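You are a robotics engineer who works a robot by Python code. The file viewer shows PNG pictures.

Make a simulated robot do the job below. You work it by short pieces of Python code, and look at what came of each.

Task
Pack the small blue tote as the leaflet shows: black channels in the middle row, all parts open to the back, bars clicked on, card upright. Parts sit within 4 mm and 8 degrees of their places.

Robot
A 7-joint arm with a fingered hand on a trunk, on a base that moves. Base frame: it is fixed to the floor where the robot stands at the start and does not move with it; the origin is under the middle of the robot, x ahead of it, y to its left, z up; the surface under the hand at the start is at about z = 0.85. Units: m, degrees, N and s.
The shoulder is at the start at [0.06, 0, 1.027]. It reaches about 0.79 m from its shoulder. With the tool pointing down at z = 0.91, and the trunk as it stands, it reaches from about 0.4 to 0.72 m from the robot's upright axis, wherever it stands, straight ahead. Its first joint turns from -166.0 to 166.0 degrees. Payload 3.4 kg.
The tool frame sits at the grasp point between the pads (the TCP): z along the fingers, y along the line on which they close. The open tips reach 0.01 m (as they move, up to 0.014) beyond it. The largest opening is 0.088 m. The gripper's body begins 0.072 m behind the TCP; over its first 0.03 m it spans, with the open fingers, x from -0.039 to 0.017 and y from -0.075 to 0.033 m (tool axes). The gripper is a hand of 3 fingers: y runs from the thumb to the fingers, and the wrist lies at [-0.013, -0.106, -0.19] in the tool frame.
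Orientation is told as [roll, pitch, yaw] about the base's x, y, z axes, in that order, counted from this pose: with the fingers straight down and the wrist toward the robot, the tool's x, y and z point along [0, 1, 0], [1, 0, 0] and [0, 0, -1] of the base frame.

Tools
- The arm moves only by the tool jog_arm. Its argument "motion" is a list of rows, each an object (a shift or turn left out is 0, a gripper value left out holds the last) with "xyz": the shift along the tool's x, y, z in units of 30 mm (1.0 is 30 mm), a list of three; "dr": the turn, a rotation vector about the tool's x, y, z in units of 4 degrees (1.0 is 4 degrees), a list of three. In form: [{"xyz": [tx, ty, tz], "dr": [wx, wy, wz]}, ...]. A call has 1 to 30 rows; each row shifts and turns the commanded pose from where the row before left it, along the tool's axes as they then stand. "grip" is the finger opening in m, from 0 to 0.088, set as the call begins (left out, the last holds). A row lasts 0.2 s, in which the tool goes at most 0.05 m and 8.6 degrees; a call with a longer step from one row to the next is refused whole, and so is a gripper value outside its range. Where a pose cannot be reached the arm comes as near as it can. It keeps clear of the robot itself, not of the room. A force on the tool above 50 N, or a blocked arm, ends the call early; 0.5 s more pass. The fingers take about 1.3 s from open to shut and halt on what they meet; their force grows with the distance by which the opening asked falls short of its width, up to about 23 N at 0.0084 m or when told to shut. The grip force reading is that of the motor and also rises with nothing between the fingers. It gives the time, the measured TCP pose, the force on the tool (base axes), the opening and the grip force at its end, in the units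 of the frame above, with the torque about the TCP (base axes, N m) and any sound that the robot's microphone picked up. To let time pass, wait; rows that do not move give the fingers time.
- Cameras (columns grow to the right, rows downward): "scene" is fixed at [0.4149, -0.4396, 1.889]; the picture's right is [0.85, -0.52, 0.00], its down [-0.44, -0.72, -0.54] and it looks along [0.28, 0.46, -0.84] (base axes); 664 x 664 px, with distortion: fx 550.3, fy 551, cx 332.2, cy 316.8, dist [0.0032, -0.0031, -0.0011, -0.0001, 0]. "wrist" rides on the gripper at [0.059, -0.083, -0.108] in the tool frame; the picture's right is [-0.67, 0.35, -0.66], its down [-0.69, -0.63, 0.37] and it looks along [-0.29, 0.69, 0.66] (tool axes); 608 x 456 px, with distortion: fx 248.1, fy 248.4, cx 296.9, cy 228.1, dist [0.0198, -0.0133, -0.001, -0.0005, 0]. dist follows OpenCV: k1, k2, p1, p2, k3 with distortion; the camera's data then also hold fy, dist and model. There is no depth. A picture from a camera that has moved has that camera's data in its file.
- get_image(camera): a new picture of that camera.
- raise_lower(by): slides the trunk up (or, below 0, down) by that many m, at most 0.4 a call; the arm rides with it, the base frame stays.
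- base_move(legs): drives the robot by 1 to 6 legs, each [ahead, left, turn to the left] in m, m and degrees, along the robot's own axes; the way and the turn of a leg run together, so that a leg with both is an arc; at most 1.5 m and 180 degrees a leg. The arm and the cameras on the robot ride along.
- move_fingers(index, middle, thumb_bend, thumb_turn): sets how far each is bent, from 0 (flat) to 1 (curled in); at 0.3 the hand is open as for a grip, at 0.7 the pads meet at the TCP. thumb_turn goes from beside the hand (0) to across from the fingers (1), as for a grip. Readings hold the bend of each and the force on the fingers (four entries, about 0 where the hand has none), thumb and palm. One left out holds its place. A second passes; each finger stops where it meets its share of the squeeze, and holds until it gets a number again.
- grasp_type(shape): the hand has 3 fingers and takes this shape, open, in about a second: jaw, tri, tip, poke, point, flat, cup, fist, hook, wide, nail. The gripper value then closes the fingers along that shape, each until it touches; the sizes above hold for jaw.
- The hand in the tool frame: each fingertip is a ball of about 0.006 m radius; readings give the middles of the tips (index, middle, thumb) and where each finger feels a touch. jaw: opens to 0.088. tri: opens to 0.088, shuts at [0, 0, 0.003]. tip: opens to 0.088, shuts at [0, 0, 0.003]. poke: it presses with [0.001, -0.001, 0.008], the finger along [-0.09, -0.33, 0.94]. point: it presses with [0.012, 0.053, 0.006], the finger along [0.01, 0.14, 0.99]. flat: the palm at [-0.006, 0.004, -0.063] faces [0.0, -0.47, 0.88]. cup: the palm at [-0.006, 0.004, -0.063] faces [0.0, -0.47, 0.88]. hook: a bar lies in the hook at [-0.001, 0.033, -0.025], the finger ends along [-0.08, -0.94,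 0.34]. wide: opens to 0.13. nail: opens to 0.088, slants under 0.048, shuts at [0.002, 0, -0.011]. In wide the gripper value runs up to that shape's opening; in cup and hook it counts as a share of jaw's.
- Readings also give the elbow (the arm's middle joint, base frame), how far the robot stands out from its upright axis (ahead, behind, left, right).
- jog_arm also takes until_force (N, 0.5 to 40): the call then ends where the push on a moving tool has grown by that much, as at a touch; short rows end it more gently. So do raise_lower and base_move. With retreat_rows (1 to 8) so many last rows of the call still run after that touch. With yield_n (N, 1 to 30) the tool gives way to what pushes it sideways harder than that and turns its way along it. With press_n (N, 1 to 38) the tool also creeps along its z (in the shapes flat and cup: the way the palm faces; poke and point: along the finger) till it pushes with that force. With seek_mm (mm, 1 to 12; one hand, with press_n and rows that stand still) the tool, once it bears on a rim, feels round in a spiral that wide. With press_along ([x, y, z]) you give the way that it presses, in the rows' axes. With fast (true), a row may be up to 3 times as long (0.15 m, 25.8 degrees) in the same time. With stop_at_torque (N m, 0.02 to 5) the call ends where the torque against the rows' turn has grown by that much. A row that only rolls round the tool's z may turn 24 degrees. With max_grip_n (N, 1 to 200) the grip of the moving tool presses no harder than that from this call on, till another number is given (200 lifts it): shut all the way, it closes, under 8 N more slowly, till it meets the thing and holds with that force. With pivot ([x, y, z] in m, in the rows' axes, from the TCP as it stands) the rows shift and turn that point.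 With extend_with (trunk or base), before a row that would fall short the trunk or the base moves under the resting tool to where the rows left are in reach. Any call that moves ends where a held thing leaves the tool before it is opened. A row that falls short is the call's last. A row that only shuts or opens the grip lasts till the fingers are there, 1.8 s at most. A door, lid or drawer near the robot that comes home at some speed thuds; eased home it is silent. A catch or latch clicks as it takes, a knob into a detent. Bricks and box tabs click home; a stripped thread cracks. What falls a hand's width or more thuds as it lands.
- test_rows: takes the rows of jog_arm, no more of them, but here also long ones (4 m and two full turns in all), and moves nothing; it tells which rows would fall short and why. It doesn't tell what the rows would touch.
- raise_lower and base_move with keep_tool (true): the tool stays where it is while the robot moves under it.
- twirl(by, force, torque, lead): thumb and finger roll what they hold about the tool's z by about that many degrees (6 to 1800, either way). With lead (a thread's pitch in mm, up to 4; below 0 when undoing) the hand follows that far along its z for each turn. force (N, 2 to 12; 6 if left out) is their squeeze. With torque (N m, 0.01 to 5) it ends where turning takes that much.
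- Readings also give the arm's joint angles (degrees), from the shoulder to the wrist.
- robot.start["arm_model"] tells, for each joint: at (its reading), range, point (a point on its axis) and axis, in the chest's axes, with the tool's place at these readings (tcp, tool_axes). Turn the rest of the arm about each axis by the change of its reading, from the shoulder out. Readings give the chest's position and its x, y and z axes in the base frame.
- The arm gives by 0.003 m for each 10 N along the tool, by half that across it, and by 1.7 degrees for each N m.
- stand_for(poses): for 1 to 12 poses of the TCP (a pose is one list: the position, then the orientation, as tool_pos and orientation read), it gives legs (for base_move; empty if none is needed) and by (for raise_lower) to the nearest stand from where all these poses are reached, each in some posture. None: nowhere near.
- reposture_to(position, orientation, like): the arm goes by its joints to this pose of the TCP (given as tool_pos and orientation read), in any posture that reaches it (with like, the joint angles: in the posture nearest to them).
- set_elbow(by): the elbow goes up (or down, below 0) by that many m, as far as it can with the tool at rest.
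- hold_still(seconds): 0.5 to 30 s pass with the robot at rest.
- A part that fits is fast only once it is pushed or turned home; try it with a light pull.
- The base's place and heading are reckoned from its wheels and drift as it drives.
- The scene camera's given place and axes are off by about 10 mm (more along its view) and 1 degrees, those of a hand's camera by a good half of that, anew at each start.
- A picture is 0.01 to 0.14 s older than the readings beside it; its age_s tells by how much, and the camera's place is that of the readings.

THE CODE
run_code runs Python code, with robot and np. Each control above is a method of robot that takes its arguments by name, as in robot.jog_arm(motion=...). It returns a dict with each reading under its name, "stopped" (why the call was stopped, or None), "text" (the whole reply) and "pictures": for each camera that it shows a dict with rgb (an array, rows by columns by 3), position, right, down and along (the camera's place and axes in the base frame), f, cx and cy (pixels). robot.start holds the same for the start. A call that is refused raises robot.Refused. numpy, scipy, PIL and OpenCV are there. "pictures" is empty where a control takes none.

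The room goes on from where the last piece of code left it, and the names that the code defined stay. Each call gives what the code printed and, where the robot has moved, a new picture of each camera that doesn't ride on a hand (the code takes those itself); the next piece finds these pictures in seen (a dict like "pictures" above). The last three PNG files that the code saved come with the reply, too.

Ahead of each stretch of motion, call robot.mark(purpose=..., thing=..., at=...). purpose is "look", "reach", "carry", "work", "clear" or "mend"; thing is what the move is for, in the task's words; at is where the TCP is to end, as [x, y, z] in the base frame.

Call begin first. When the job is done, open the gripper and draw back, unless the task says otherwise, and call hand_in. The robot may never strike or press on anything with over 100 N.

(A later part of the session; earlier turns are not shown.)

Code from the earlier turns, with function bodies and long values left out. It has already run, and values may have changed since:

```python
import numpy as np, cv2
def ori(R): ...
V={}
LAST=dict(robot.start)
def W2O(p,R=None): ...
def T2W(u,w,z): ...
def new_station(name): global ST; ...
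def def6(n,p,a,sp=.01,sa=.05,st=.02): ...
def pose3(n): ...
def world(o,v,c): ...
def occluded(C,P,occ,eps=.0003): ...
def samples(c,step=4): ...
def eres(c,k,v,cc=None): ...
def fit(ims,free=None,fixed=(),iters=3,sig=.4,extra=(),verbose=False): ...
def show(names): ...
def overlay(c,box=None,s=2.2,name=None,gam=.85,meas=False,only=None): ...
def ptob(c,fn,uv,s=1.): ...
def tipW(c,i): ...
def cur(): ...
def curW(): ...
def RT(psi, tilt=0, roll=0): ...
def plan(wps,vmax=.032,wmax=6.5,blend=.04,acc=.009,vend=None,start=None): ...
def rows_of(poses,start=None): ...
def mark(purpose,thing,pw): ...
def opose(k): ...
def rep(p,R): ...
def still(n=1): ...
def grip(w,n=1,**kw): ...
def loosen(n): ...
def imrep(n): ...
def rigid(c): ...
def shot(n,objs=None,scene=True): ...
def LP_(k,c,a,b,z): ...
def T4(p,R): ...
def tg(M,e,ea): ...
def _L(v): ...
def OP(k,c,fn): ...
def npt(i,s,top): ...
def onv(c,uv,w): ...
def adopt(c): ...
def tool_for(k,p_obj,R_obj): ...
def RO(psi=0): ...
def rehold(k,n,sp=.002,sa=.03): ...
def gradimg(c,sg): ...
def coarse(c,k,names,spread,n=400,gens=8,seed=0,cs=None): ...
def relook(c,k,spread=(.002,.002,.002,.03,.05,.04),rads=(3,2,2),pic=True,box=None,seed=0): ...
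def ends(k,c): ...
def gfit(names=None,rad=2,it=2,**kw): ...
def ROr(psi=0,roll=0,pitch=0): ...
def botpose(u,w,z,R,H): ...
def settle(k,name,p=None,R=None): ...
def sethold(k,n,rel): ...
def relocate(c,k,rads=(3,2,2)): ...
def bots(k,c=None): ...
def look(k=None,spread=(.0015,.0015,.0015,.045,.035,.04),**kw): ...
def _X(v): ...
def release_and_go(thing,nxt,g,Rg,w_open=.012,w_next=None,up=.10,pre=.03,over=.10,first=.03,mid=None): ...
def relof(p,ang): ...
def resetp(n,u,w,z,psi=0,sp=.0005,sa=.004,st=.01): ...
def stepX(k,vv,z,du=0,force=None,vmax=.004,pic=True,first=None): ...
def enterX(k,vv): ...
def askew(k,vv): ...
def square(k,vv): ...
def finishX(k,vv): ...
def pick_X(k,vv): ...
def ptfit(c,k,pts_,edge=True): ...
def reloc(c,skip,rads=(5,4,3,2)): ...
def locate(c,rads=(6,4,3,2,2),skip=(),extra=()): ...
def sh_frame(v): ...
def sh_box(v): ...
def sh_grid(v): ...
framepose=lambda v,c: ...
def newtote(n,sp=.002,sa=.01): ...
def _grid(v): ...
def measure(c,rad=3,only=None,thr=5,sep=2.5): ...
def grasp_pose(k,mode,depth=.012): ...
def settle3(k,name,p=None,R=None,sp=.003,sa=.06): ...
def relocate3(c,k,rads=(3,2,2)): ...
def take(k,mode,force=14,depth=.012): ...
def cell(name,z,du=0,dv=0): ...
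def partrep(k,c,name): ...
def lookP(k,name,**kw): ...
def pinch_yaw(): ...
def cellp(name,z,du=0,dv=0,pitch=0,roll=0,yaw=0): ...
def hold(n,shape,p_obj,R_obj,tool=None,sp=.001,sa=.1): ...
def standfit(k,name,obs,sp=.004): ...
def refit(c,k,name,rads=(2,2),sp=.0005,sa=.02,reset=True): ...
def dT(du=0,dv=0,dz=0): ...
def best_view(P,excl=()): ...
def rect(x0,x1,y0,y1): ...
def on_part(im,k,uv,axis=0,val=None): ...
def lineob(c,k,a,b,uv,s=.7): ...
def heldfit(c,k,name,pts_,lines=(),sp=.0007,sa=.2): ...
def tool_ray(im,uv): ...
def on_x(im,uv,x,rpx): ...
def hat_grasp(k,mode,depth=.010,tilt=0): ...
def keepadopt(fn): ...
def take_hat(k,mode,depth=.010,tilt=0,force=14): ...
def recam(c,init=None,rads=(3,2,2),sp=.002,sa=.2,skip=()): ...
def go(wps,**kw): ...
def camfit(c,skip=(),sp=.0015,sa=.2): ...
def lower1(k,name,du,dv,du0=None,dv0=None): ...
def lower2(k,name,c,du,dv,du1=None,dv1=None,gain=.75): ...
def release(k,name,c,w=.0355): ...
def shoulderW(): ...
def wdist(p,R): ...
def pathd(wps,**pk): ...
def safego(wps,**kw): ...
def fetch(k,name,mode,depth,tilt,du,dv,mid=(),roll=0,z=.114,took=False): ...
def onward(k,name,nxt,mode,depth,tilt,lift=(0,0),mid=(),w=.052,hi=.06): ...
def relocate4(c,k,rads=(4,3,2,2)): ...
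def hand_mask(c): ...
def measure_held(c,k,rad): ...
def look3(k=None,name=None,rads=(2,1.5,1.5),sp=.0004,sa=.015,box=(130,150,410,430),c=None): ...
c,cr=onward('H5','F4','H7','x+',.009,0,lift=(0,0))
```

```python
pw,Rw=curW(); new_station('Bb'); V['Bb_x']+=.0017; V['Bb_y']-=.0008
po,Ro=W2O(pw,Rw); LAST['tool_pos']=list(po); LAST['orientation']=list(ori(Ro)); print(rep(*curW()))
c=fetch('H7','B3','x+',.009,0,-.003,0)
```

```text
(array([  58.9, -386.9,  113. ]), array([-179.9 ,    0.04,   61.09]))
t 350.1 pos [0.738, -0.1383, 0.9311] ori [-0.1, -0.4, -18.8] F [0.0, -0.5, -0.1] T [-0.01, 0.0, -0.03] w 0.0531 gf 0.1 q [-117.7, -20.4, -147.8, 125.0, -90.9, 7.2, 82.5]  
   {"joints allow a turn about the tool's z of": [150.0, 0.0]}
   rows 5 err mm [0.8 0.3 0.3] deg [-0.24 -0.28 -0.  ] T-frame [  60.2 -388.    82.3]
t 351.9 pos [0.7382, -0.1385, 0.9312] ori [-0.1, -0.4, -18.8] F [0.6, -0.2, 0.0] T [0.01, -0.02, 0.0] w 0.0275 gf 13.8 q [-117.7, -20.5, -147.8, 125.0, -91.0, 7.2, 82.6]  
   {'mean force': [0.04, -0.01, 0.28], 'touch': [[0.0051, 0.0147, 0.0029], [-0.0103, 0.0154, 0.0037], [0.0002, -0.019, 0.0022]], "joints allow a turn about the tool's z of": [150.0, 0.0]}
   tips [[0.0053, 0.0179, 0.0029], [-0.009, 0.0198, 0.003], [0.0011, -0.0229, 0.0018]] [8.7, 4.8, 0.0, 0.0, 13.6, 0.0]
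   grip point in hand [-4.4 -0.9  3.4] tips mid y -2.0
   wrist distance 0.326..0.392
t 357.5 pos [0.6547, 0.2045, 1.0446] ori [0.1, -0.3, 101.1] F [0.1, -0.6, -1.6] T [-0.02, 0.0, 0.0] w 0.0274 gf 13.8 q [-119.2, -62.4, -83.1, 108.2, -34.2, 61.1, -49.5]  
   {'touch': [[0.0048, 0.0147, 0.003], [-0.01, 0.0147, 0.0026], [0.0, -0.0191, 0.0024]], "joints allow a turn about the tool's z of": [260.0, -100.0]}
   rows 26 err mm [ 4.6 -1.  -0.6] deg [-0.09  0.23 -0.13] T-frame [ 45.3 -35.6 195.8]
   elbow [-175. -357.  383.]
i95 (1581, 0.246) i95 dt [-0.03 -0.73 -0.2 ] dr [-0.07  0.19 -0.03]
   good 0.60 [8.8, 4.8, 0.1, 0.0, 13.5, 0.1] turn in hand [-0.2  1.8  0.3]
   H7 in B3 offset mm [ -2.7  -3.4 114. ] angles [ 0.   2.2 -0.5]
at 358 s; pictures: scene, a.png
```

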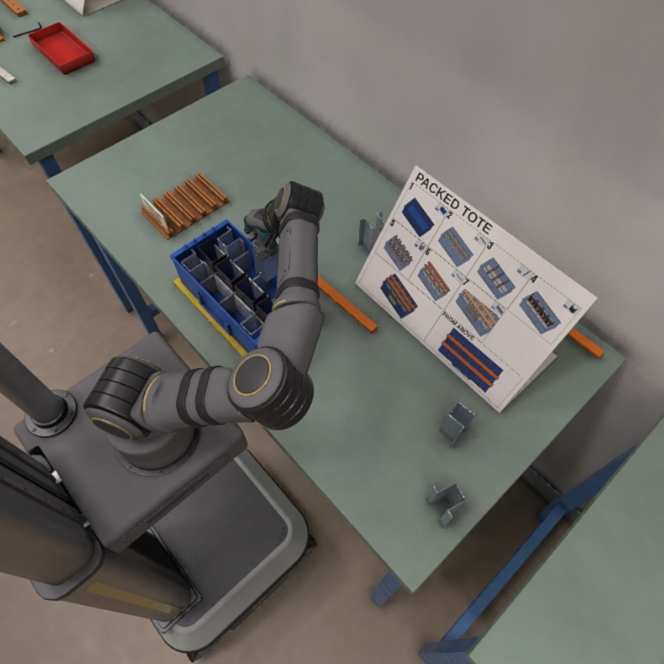

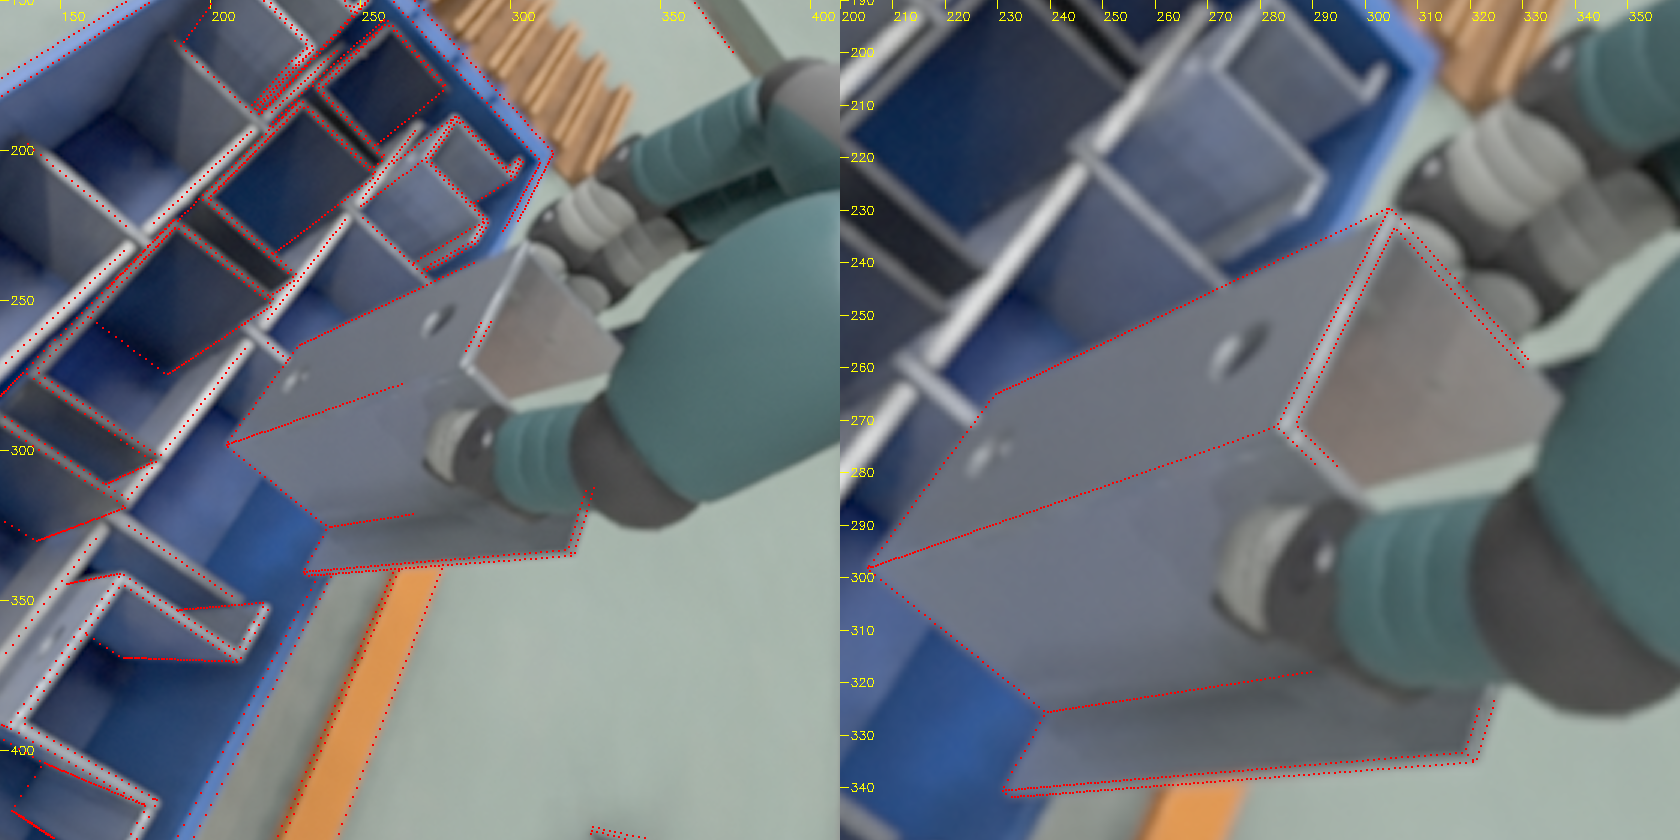

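```python
def seat(k,name,du0,dv0,du1=0,dv1=0,fu=0,fv=0):
    c=lower1(k,name,du1,dv1,du0,dv0)
    assert c['good']>.4 and np.abs(c['d'][:2]).max()<3.2 and np.abs(c['e']).max()<2.5 and c['d'][2]>67.5,'check'
    return lower2(k,name,c,0,0,fu,fv)
c=seat('H7','B3',-.001,-.0007,-.0003,-.0007,.0005,0)
```

```text
t 359.3 pos [0.6533, 0.2072, 1.0005] ori [-2.1, -0.2, 101.3] F [0.2, 0.3, -1.4] T [0.03, 0.02, 0.01] w 0.0274 gf 14.3 q [-119.2, -65.1, -87.7, 113.2, -39.5, 54.0, -50.4]  
   {'touch': [[0.0043, 0.0147, 0.0032], [-0.0098, 0.0149, 0.0018], [-0.0008, -0.0191, 0.002]], "joints allow a turn about the tool's z of": [70.0, -130.0]}
   rows 7 err mm [ 0.   1.6 -1.3] deg [ 0.07 -0.19 -0.24] T-frame [ 44.4 -32.7 151.7]
i96 (1667, 0.247) i96 dt [-0.16 -0.18  0.79] dr [0.06 0.12 0.13]
   good 0.62 [8.8, 4.7, 0.1, 0.1, 13.5, 0.1] turn in hand [0.  0.3 0.3]
   H7 in B3 offset mm [-0.8  0.3 70.7] angles [ 0.1  0.2 -0.3]
t 363.1 pos [0.653, 0.2084, 0.9363] ori [-2.1, -0.2, 101.3] F [0.4, -0.6, -0.2] T [-0.01, -0.01, 0.05] w 0.0272 gf 14.7 q [-121.7, -68.6, -97.5, 115.6, -44.9, 46.0, -52.6] STOP stopped in row 15: the force on the tool changed by as much as was asked; the commanded pose now lies on the row's line, as far along as the tool got
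   {'touch': [[0.0054, 0.0157, 0.0033], [-0.0084, 0.0156, 0.003], [-0.0004, -0.0185, 0.0018]], "joints allow a turn about the tool's z of": [60.0, -150.0], 'stopped in row 15': "the force on the tool changed by as much as was asked; the commanded pose now lies on the row's line, as far along as the tool got"}
   rows 15 err mm [-1.   2.   3.5] deg [-0.07 -0.14 -0.17] T-frame [ 44.3 -31.4  87.5]
i97 (1683, 0.319) i97 dt [-0.33 -1.29 -0.83] dr [0.02 0.19 0.17]
   good 0.56 [8.0, 6.1, 0.0, 0.0, 14.3, 0.0] turn in hand [ 0.3 -0.3 -1. ]
   H7 in B3 offset mm [-0.3 -0.2  4.4] angles [-0.2  0.   0.7]
at 363 s; pictures: scene, a.png
```

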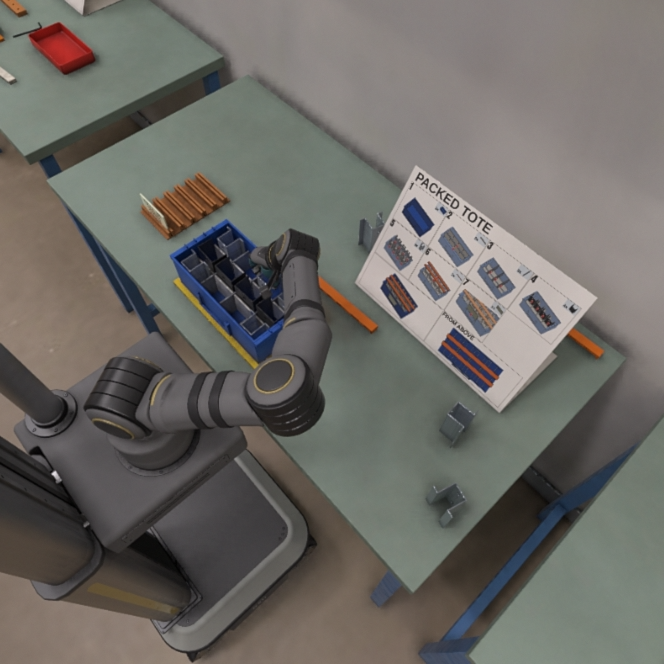

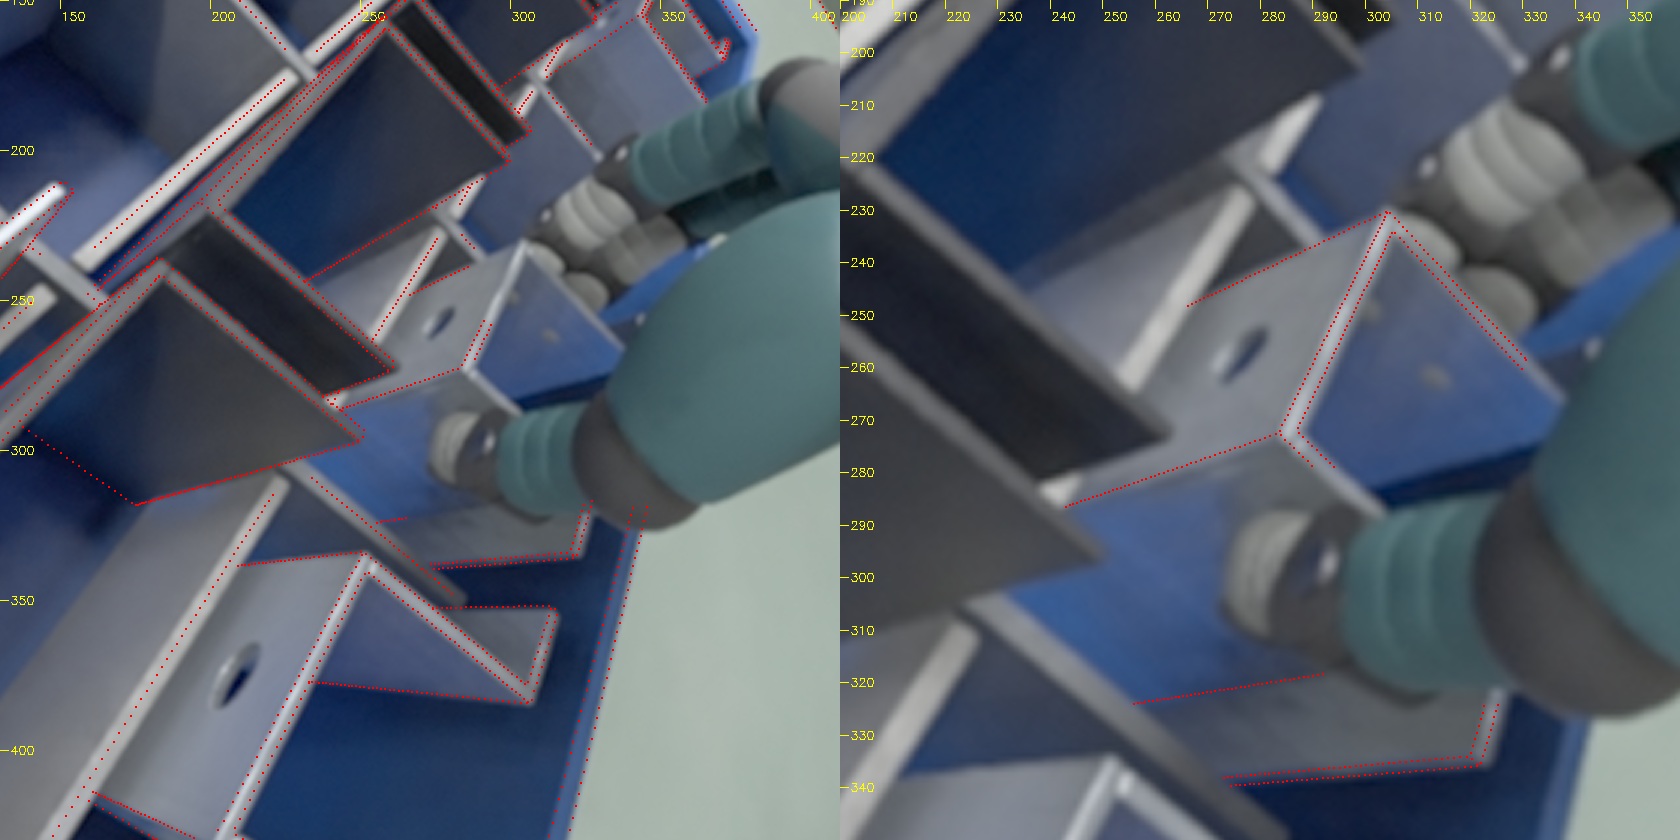

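```python
release('H7','B3',c,.041)
c,cr=onward('H7','B3','H8','x+',.009,0)
```

```text
t 364.5 pos [0.6527, 0.2087, 0.9359] ori [-2.1, -0.2, 101.3] F [-0.8, 0.0, -0.2] T [-0.02, 0.02, 0.02] w 0.0404 gf 0.0 q [-121.8, -68.6, -97.5, 115.6, -45.0, 45.9, -52.6]  
   {'mean force': [0.27, -0.05, 0.22], "joints allow a turn about the tool's z of": [60.0, -150.0]}
   tips [[0.0048, 0.0258, 0.0042], [-0.009, 0.0263, 0.0037], [-0.0003, -0.0282, 0.0029]] [0.1, 0.1, 0.0, 0.0, 0.0, 0.0]
None
   H7 in B3 offset mm [-0.5 -0.5  5. ] angles [-0.  -0.   0.9]
   wrist distance 0.359..0.477
t 370.4 pos [0.8134, -0.2387, 0.9613] ori [0.2, -0.2, 14.0] F [-0.3, -0.5, 0.8] T [0.02, 0.0, -0.01] w 0.052 gf 0.1 q [-92.0, -63.7, -110.8, 81.6, -42.8, 41.2, -28.0]  
   {"joints allow a turn about the tool's z of": [140.0, -50.0]}
   rows 21 err mm [2.4 0.9 0.5] deg [ 0.24 -0.15  0.24] T-frame [ 114.6 -501.2  112.5]
   elbow [-274. -410.  366.]
i98 (184, 0.213) i98 dt [0.62 0.13 1.39] dr [-0.09  0.19 -0.04]
(188, 0.176) H8 [ 111.3 -505.4    0.1] [  0.03   0.05 -86.68] tool [ 113.9 -501.3  114.3] [-179.81   -0.21   92.75]
at 370 s; pictures: scene, a.png
```

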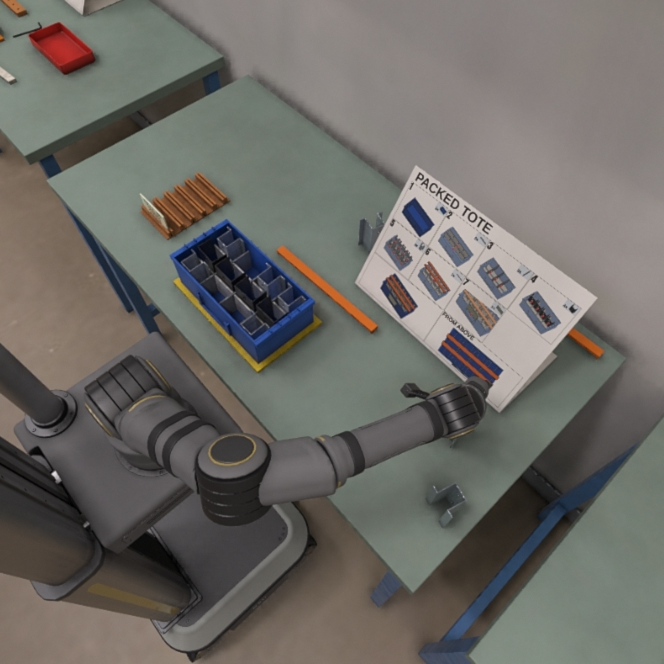

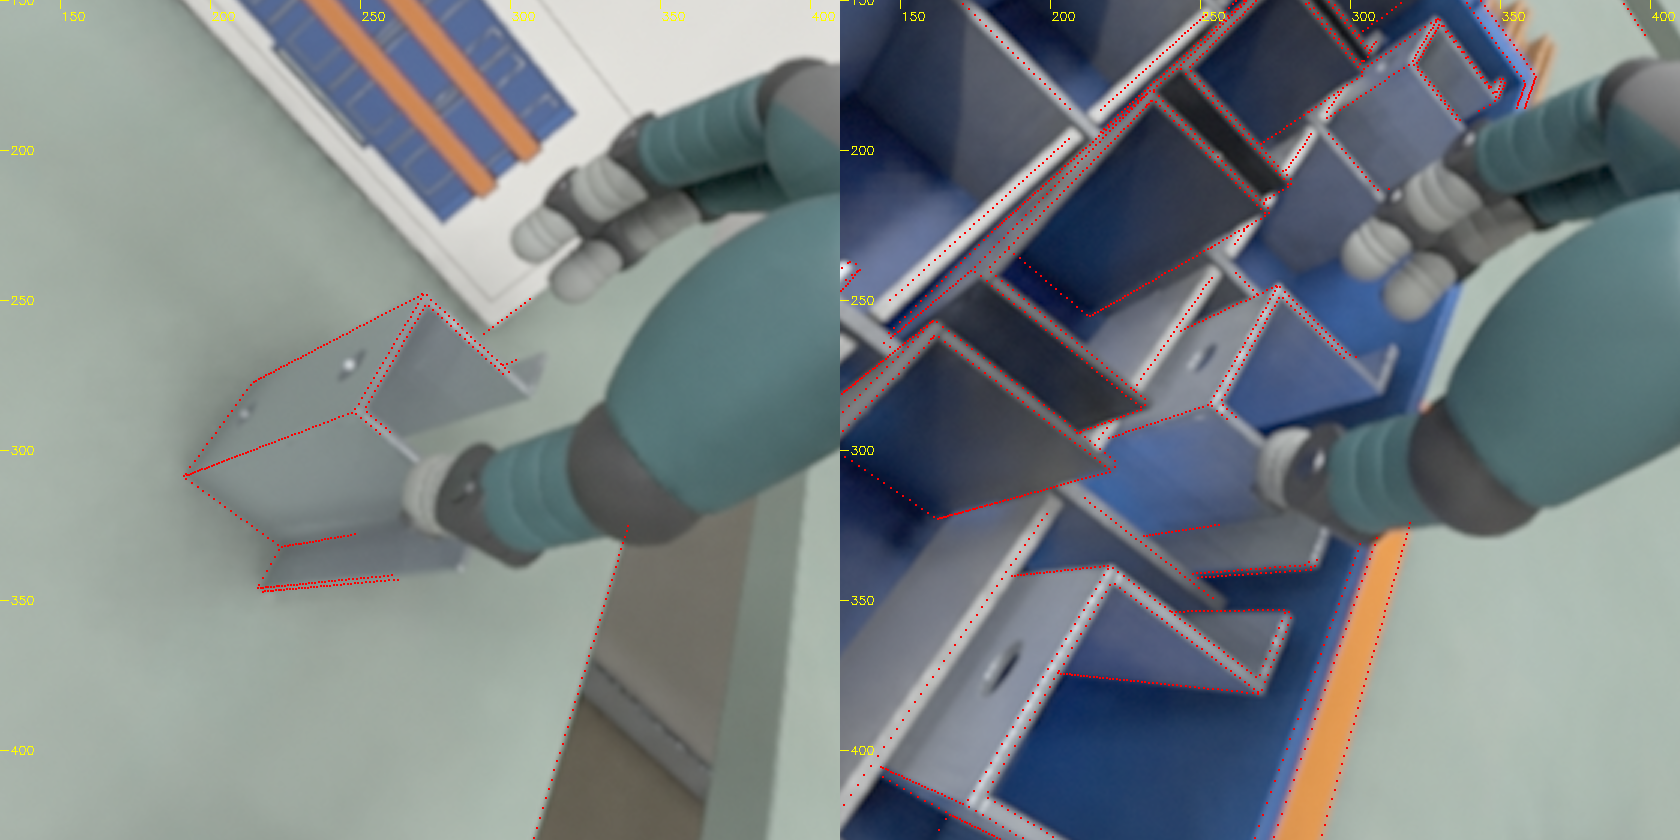

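```python
c=fetch('H8','F3','x+',.009,0,.003,.002)
```

```text
t 372.5 pos [0.8092, -0.2374, 0.9295] ori [-0.1, -0.4, 14.4] F [0.2, 0.2, 0.6] T [-0.03, -0.04, -0.01] w 0.052 gf 0.0 q [-91.6, -66.2, -113.0, 83.8, -44.7, 37.0, -28.7]  
   {"joints allow a turn about the tool's z of": [40.0, -50.0]}
   rows 5 err mm [-0.8  2.2 -1.4] deg [-0.05 -0.4  -0.15] T-frame [ 110.7 -499.1   80.7]
t 374.1 pos [0.8093, -0.2375, 0.9293] ori [-0.1, -0.4, 14.4] F [0.3, 0.3, -0.6] T [-0.02, -0.01, 0.01] w 0.0282 gf 14.0 q [-91.6, -66.3, -113.1, 83.8, -44.7, 37.0, -28.7]  
   {'mean force': [0.17, 0.21, 0.29], 'touch': [[0.0047, 0.0159, 0.0032], [-0.0093, 0.016, 0.0031], [-0.0003, -0.0191, 0.0025]], "joints allow a turn about the tool's z of": [40.0, -50.0]}
   tips [[0.0048, 0.0181, 0.0032], [-0.0094, 0.0204, 0.0034], [-0.0005, -0.0218, 0.0028]] [8.7, 4.9, 0.0, 0.0, 13.4, 0.0]
   grip point in hand [-6.2  0.1  1.4] tips mid y -1.3
   wrist distance 0.302..0.485
t 379.7 pos [0.5592, 0.1868, 1.0446] ori [-0.1, -0.6, 100.9] F [0.1, 0.2, -2.4] T [0.0, 0.01, -0.01] w 0.0249 gf 13.8 q [-99.8, -56.9, -71.1, 131.0, -26.2, 52.7, -47.9]  
   {'touch': [[0.0047, 0.0161, 0.0041], [-0.0084, 0.0166, 0.0038], [0.0, -0.0187, 0.0026]], "joints allow a turn about the tool's z of": [50.0, -160.0]}
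   rows 23 err mm [ 0.2 -1.6  1.4] deg [ 0.22  0.09 -0.18] T-frame [-51.9 -34.3 195.8]
   elbow [-249. -375.  409.]
i99 (1190, 0.276) i99 dt [ 0.45  0.02 -0.51] dr [-0.03  0.04  0.04]
   good 0.64 [8.6, 5.0, 0.0, 0.0, 13.8, 0.0] turn in hand [ 0.2  2.4 -0.1]
   H8 in F3 offset mm [  0.7  -0.4 115.1] angles [-0.   2.4  0. ]
at 380 s; pictures: scene, a.png
```

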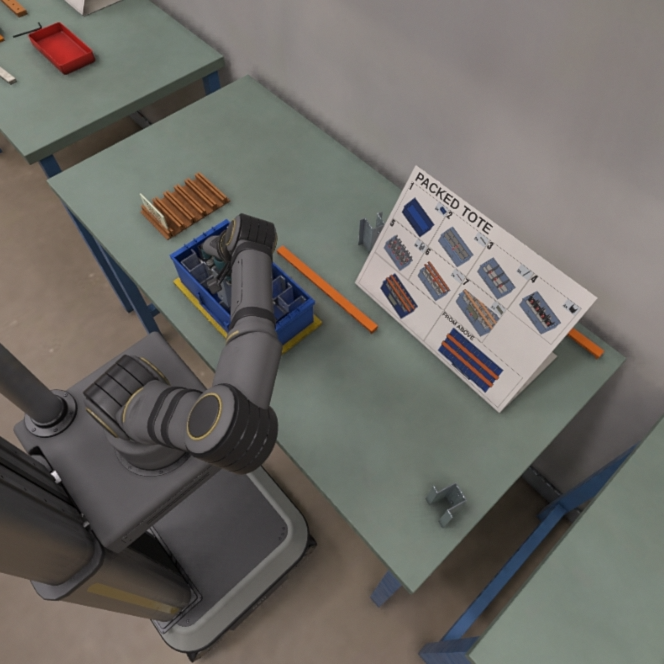

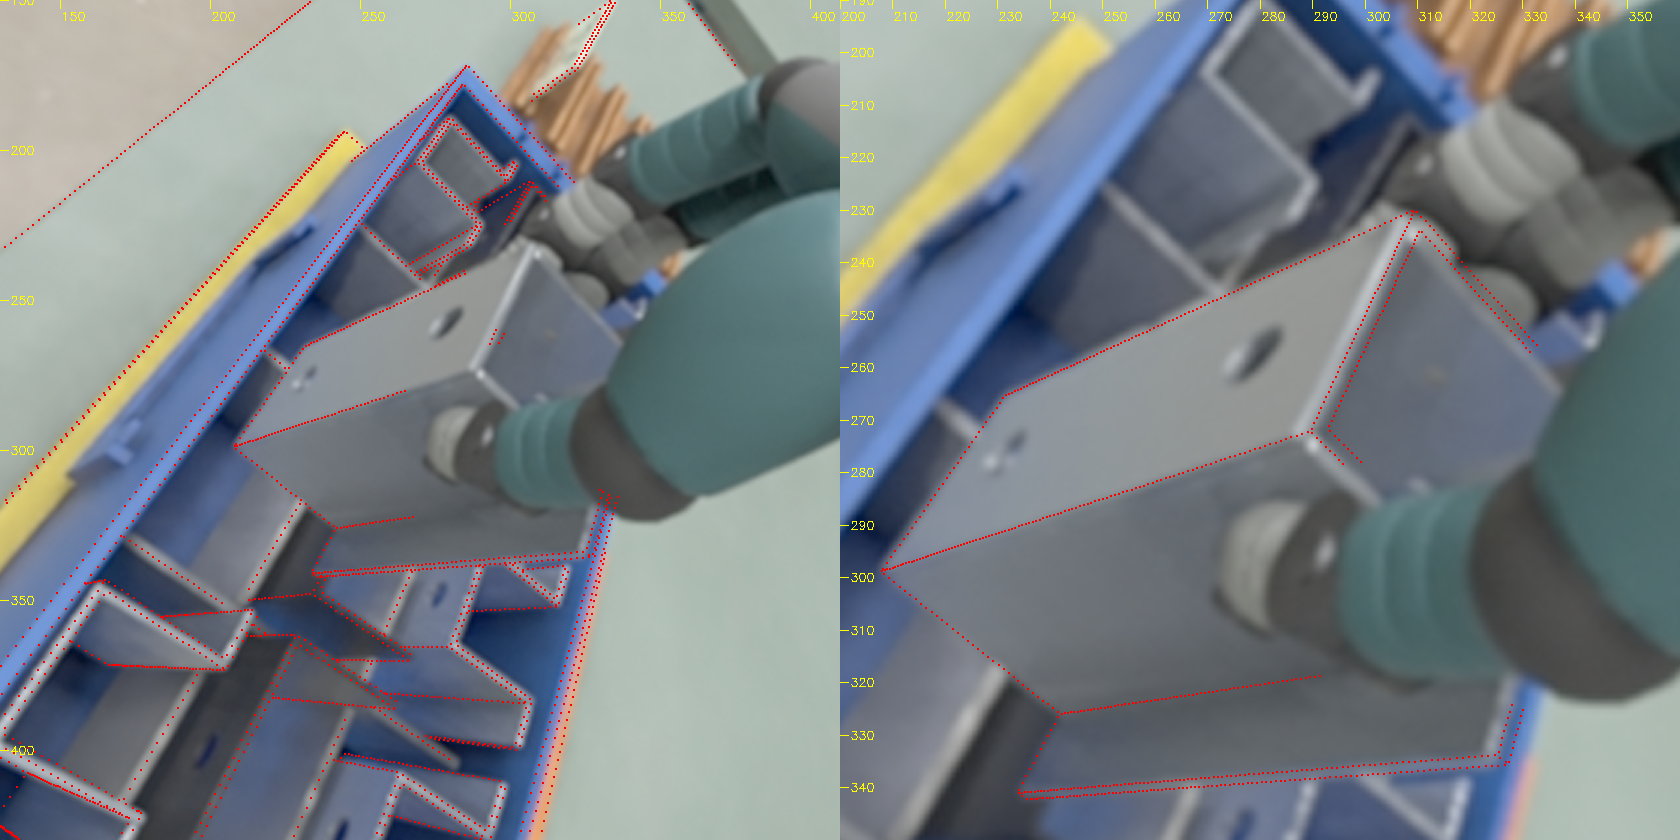

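```python
V['hi99_q']-=np.radians(.5); V['hi99_x']+=.0007
c=look3('H8','F3',rads=(1.5,1.5),c=c)
c=seat('H8','F3',.001,0,0,0,.0008,0)
```

```text
i99 (1195, 0.3) i99 dt [ 0.46  0.01 -0.56] dr [-0.03  0.03  0.04]
   good 0.55 [8.6, 5.0, 0.0, 0.0, 13.8, 0.0] turn in hand [ 0.6  1.6 -0.5]
   H8 in F3 offset mm [  1.1  -0.2 113.9] angles [-0.4  1.6  0.4]
t 381.5 pos [0.5562, 0.1861, 1.0013] ori [-1.6, -0.7, 100.9] F [0.4, -0.1, -2.1] T [0.01, 0.02, 0.0] w 0.0249 gf 13.9 q [-99.9, -56.8, -77.5, 136.5, -30.1, 44.7, -50.2]  
   {'touch': [[0.0047, 0.0162, 0.0038], [-0.0095, 0.0159, 0.0037], [-0.0003, -0.0175, 0.0031]], "joints allow a turn about the tool's z of": [20.0, -170.0]}
   rows 7 err mm [-1.3  0.3  0.3] deg [-0.32  0.09  0.32] T-frame [-54.9 -34.4 152.5]
i100 (1137, 0.341) i100 dt [-0.15 -0.63 -0.3 ] dr [-0.    0.05  0.06]
   good 0.36 [8.7, 5.0, 0.1, 0.0, 13.7, 0.0] turn in hand [ 0.  -0.4 -0.3]
   H8 in F3 offset mm [-0.2 -0.5 71.2] angles [-0.3 -0.3  0.7]
Traceback (most recent call last):
  File "code152", line 3, in <module>
    c=seat('H8','F3',.001,0,0,0,.0008,0)
  File "code149", line 3, in seat
    assert c['good']>.4 and np.abs(c['d'][:2]).max()<3.2 and np.abs(c['e']).max()<2.5 and c['d'][2]>67.5,'check'
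           ^^^^^^^^^^^^^^^^^^^^^^^^^^^^^^^^^^^^^^^^^^^^^^^^^^^^^^^^^^^^^^^^^^^^^^^^^^^^^^^^^^^^^^^^^^^^^
AssertionError: check
at 381 s; pictures: scene, a.png
```

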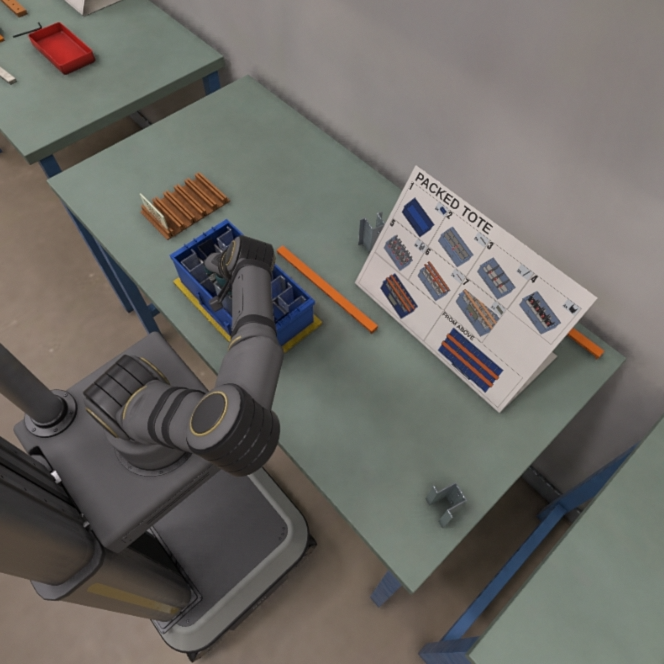

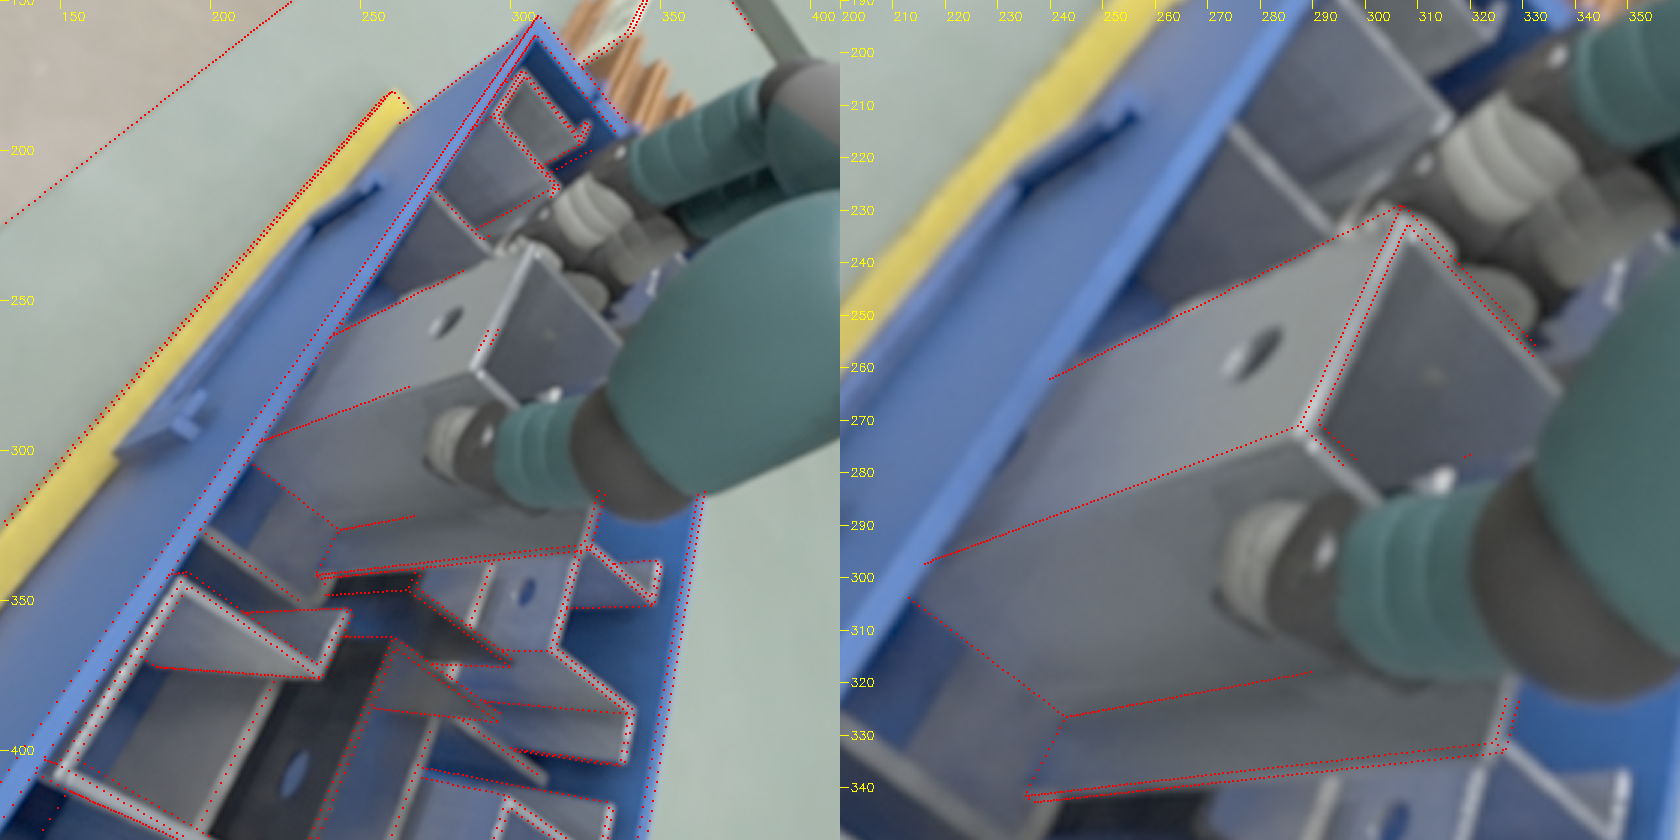

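```python
c=lower2('H8','F3',c,.0003,0,.0008,0)
```

```text
t 385.4 pos [0.5573, 0.1856, 0.9346] ori [-1.6, -0.6, 100.9] F [-0.4, 0.1, -0.4] T [0.01, 0.0, -0.06] w 0.0251 gf 14.0 q [-106.2, -57.2, -92.4, 139.1, -37.5, 34.2, -52.5] STOP stopped in row 17: the force on the tool changed by as much as was asked; the commanded pose now lies on the row's line, as far along as the tool got
   {'touch': [[0.0054, 0.0165, 0.0042], [-0.0089, 0.016, 0.0043], [-0.0001, -0.0177, 0.0031]], "joints allow a turn about the tool's z of": [10.0, -180.0], 'stopped in row 17': "the force on the tool changed by as much as was asked; the commanded pose now lies on the row's line, as far along as the tool got"}
   rows 25 err mm [ 0.7 -0.1 45.4] deg [-0.1  -0.03 -0.06] T-frame [-54.  -35.1  85.8]
i101 (1050, 0.334) i101 dt [-0.66 -0.22  0.23] dr [ 0.07  0.06 -0.04]
   good 0.38 [9.0, 5.4, 0.0, 0.0, 14.0, 0.1] turn in hand [-0.  -0.   0.1]
   H8 in F3 offset mm [-0.4 -0.6  5. ] angles [-0.4 -0.3  0.5]
at 385 s; pictures: scene, a.png
```

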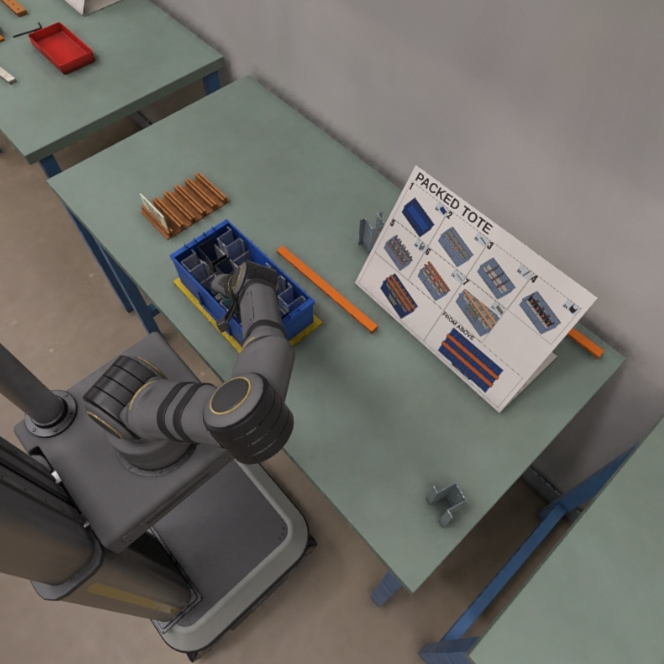

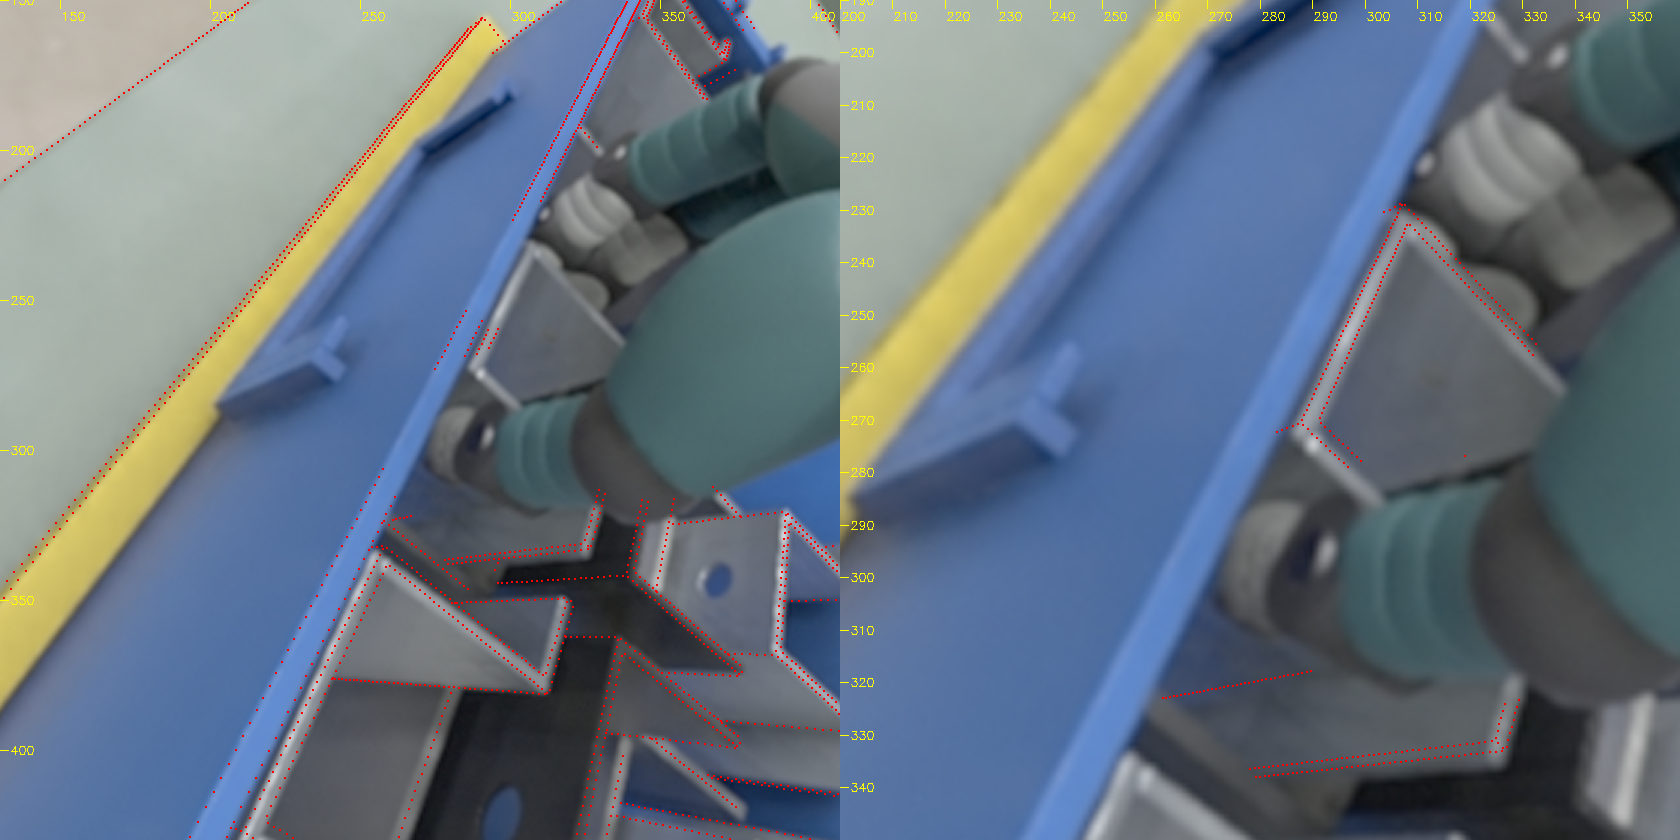

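```python
def testpath(wps,n=28):
    wo=[W2O(np.array(p,float),R) for p,R in wps]; pl=plan(wo,blend=.03,wmax=7)
    idx=np.unique(np.linspace(0,len(pl)-1,min(n,len(pl))).round().astype(int)); pl=[pl[i] for i in idx]
    d=pathd(wps,blend=.03,wmax=7); print('wrist %.3f..%.3f'%(d.min(),d.max()),len(d),robot.test_rows(motion=rows_of(pl))['text'].split('fingertips')[0])
p,R=curW()
for mode,tilt in (('x-',12),('x-',15)):
    g,Rg=hat_grasp('H6',mode,.007,tilt); print(rep(g,Rg))
    testpath([(p+[0,0,.06],R),(g+dT(0,.03,.05),Rg),(g+[0,0,.03],Rg),(g,Rg)])
g,Rg=hat_grasp('H6','x+',.009,0)
testpath([(p+[0,0,.06],R),(T2W(.04,-.3,.15),RT(-5)),(g+[0,0,.06],Rg),(g,Rg)])
print(robot.start['arm_model'] if False else [j['range'] for j in robot.start['arm_model']['joints']] if 'joints' in robot.start['arm_model'] else robot.start['arm_model'])
print(LAST['stands out'],LAST['trunk travel left (down, up)'])
```

```text
(array([  -9.1, -590.1,   83.9]), array([-168.  ,    0.  ,  165.73]))
wrist 0.268..0.573 24 every row is in reach

(array([  -9.1, -590. ,   83.8]), array([-165.  ,    0.  ,  165.73]))
wrist 0.268..0.566 24 every row is in reach

wrist 0.257..0.451 35 every row is in reach

{'at': [-3.85, -9.26, 4.66, 95.29, -5.31, 57.39, 10.07], 'range': [[-164.0, 164.0], [-84.0, 118.0], [-147.0, 147.0], [2.0, 147.0], [-164.0, 164.0], [-115.0, 115.0], [-172.0, 172.0]], 'point': [[0.0605, -0.0005, -0.1532], [0.0605, -0.0006, 0.0003], [0.048, -0.0015, 0.0774], [0.0523, 0.0014, 0.2628], [0.148, 0.0162, 0.3038], [0.3564, 0.0473, 0.3182], [0.3985, 0.0473, 0.2623]], 'axis': [[-0.0005, 0.0006, -1.0], [-0.0671, 0.9977, 0.0006], [-0.16, -0.0114, 0.987], [-0.1469, 0.9891, -0.0124], [0.9867, 0.1474, 0.0683], [-0.1398, 0.9846, -0.1047], [0.6014, 0.0005, -0.7989]], 'slides': [False, False, False, False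, False, False, False], 'tcp': [0.4622, 0.0601, 0.1283], 'tool_axes': [[-0.0001, 1.0, 0.0005], [1.0, 0.0001, -0.0005], [-0.0005, 0.0005, -1.0]]}
[0.379, 0.273, 0.279, 0.276] [-0.581, 0.009]
at 385 s; pictures: scene
```

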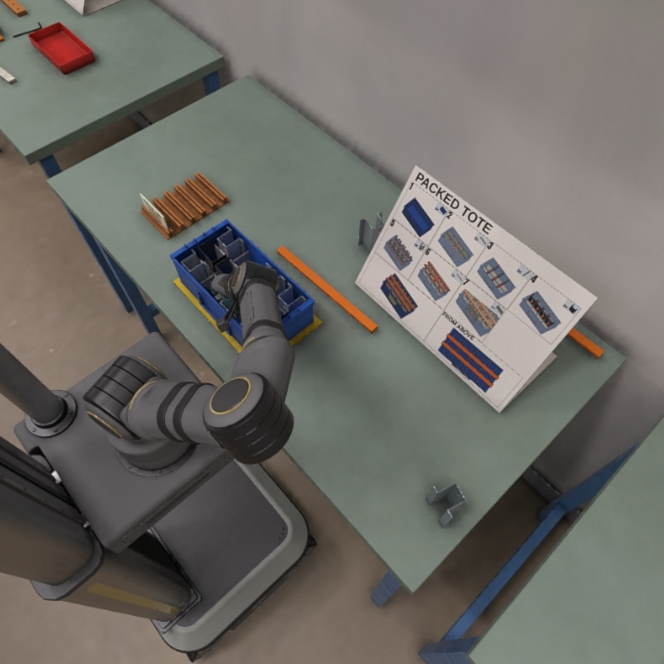

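```python
def testseq(wps):
    wo=[W2O(np.array(p,float),R) for p,R in wps]; print([round(wdist(*w),3) for w in wps],robot.test_rows(motion=rows_of(wo))['text'].split('fingertips')[0])
def placepose(name,mode,tilt,z,depth=.009):
    off,dy={'x+':(-.004,90),'x-':(-.0015,-90)}[mode]; pc,Rc=cell(name,z)
    return pc+Rc@[off,0,V['HH']-depth],RT(dy,tilt)
p,R=curW()
g,Rg=hat_grasp('H6','x-',.007,12); g2,Rg2=hat_grasp('H2','x-',.009,0)
testseq([(p+[0,0,.06],R),(g+dT(0,.03,.05),Rg),(g,Rg),(g+dT(0,.04,.05),Rg),(T2W(.05,-.28,.21),RT(-5,12)),placepose('F2','x-',12,.12),placepose('F2','x-',12,.005)])
g,Rg=hat_grasp('H6','x+',.009,0)
testseq([(p+[0,0,.06],R),(T2W(.04,-.3,.15),RT(-5)),(g+[0,0,.06],Rg),(g,Rg),(g+[0,0,.06],Rg),(T2W(.06,-.3,.21),RT(-5)),placepose('F2','x+',0,.12),placepose('F2','x+',0,.005),placepose('F2','x+',0,.06),(g2+[0,0,.06],Rg2),(g2,Rg2),(g2+dT(-.03,0,.06),Rg2),placepose('B2','x-',0,.12),placepose('B2','x-',0,.005)])
```

```text
[np.float64(0.278), np.float64(0.552), np.float64(0.572), np.float64(0.544), np.float64(0.358), np.float64(0.397), np.float64(0.369)] every row is in reach

[np.float64(0.278), np.float64(0.292), np.float64(0.455), np.float64(0.449), np.float64(0.455), np.float64(0.33), np.float64(0.32), np.float64(0.291), np.float64(0.3), np.float64(0.546), np.float64(0.541), np.float64(0.517), np.float64(0.484), np.float64(0.466)] every row is in reach
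at 385 s; pictures: scene
```

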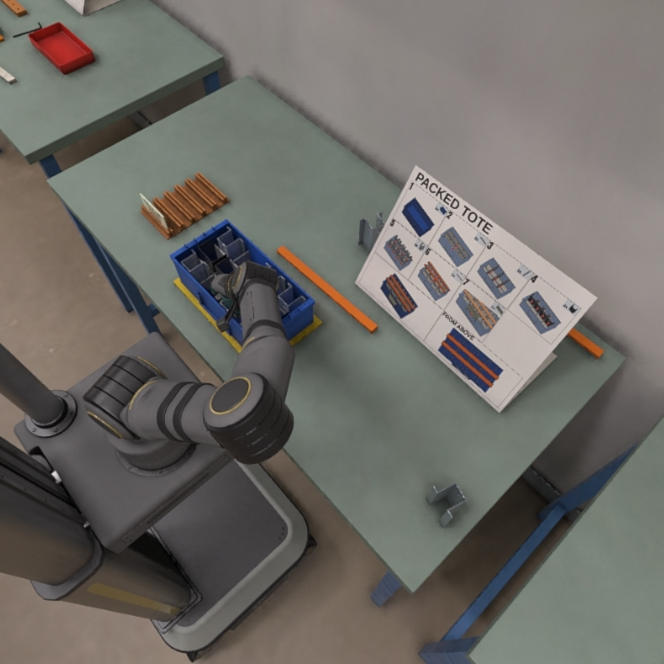

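```python
release('H8','F3',c,.041)
c,cr=onward('H8','F3','H6','x-',.007,14,hi=.048)
```

```text
t 386.5 pos [0.5571, 0.1858, 0.9343] ori [-1.6, -0.7, 100.9] F [0.1, -0.1, 0.6] T [-0.01, 0.0, 0.0] w 0.0386 gf 0.2 q [-106.2, -57.2, -92.5, 139.2, -37.5, 34.1, -52.5]  
   {'mean force': [-0.12, 0.25, -0.17], "joints allow a turn about the tool's z of": [10.0, -180.0]}
   tips [[0.005, 0.0267, 0.0031], [-0.0095, 0.0257, 0.0033], [0.0006, -0.0281, 0.0029]] [0.0, 0.1, 0.0, 0.0, 0.0, 0.1]
None
   H8 in F3 offset mm [-0.4 -2.3  5. ] angles [-0.  -0.  -0.9]
   wrist distance 0.273..0.571
t 392.9 pos [0.7073, -0.3505, 0.9598] ori [0.0, 13.6, 86.7] F [0.4, 0.5, 1.1] T [0.02, 0.05, 0.03] w 0.0541 gf 0.0 q [-107.2, -77.5, -110.8, 30.3, -45.5, 102.4, -118.4]  
   {"joints allow a turn about the tool's z of": [100.0, 0.0]}
   rows 22 err mm [-2.1 -0.6 -2.9] deg [ 0.4  -0.02 -0.27] T-frame [ -11.3 -590.2  111. ]
   elbow [-210. -407.  302.]
i102 (501, 0.272) i102 dt [1.08 0.17 0.8 ] dr [-0.11  0.04  0.13]
(508, 0.212) H6 [ -12.4 -590.7    0.1] [  0.01  -0.06 164.06] tool [ -11.3 -590.5  111.1] [-166.43    0.12  165.49]
at 393 s; pictures: scene, a.png
```

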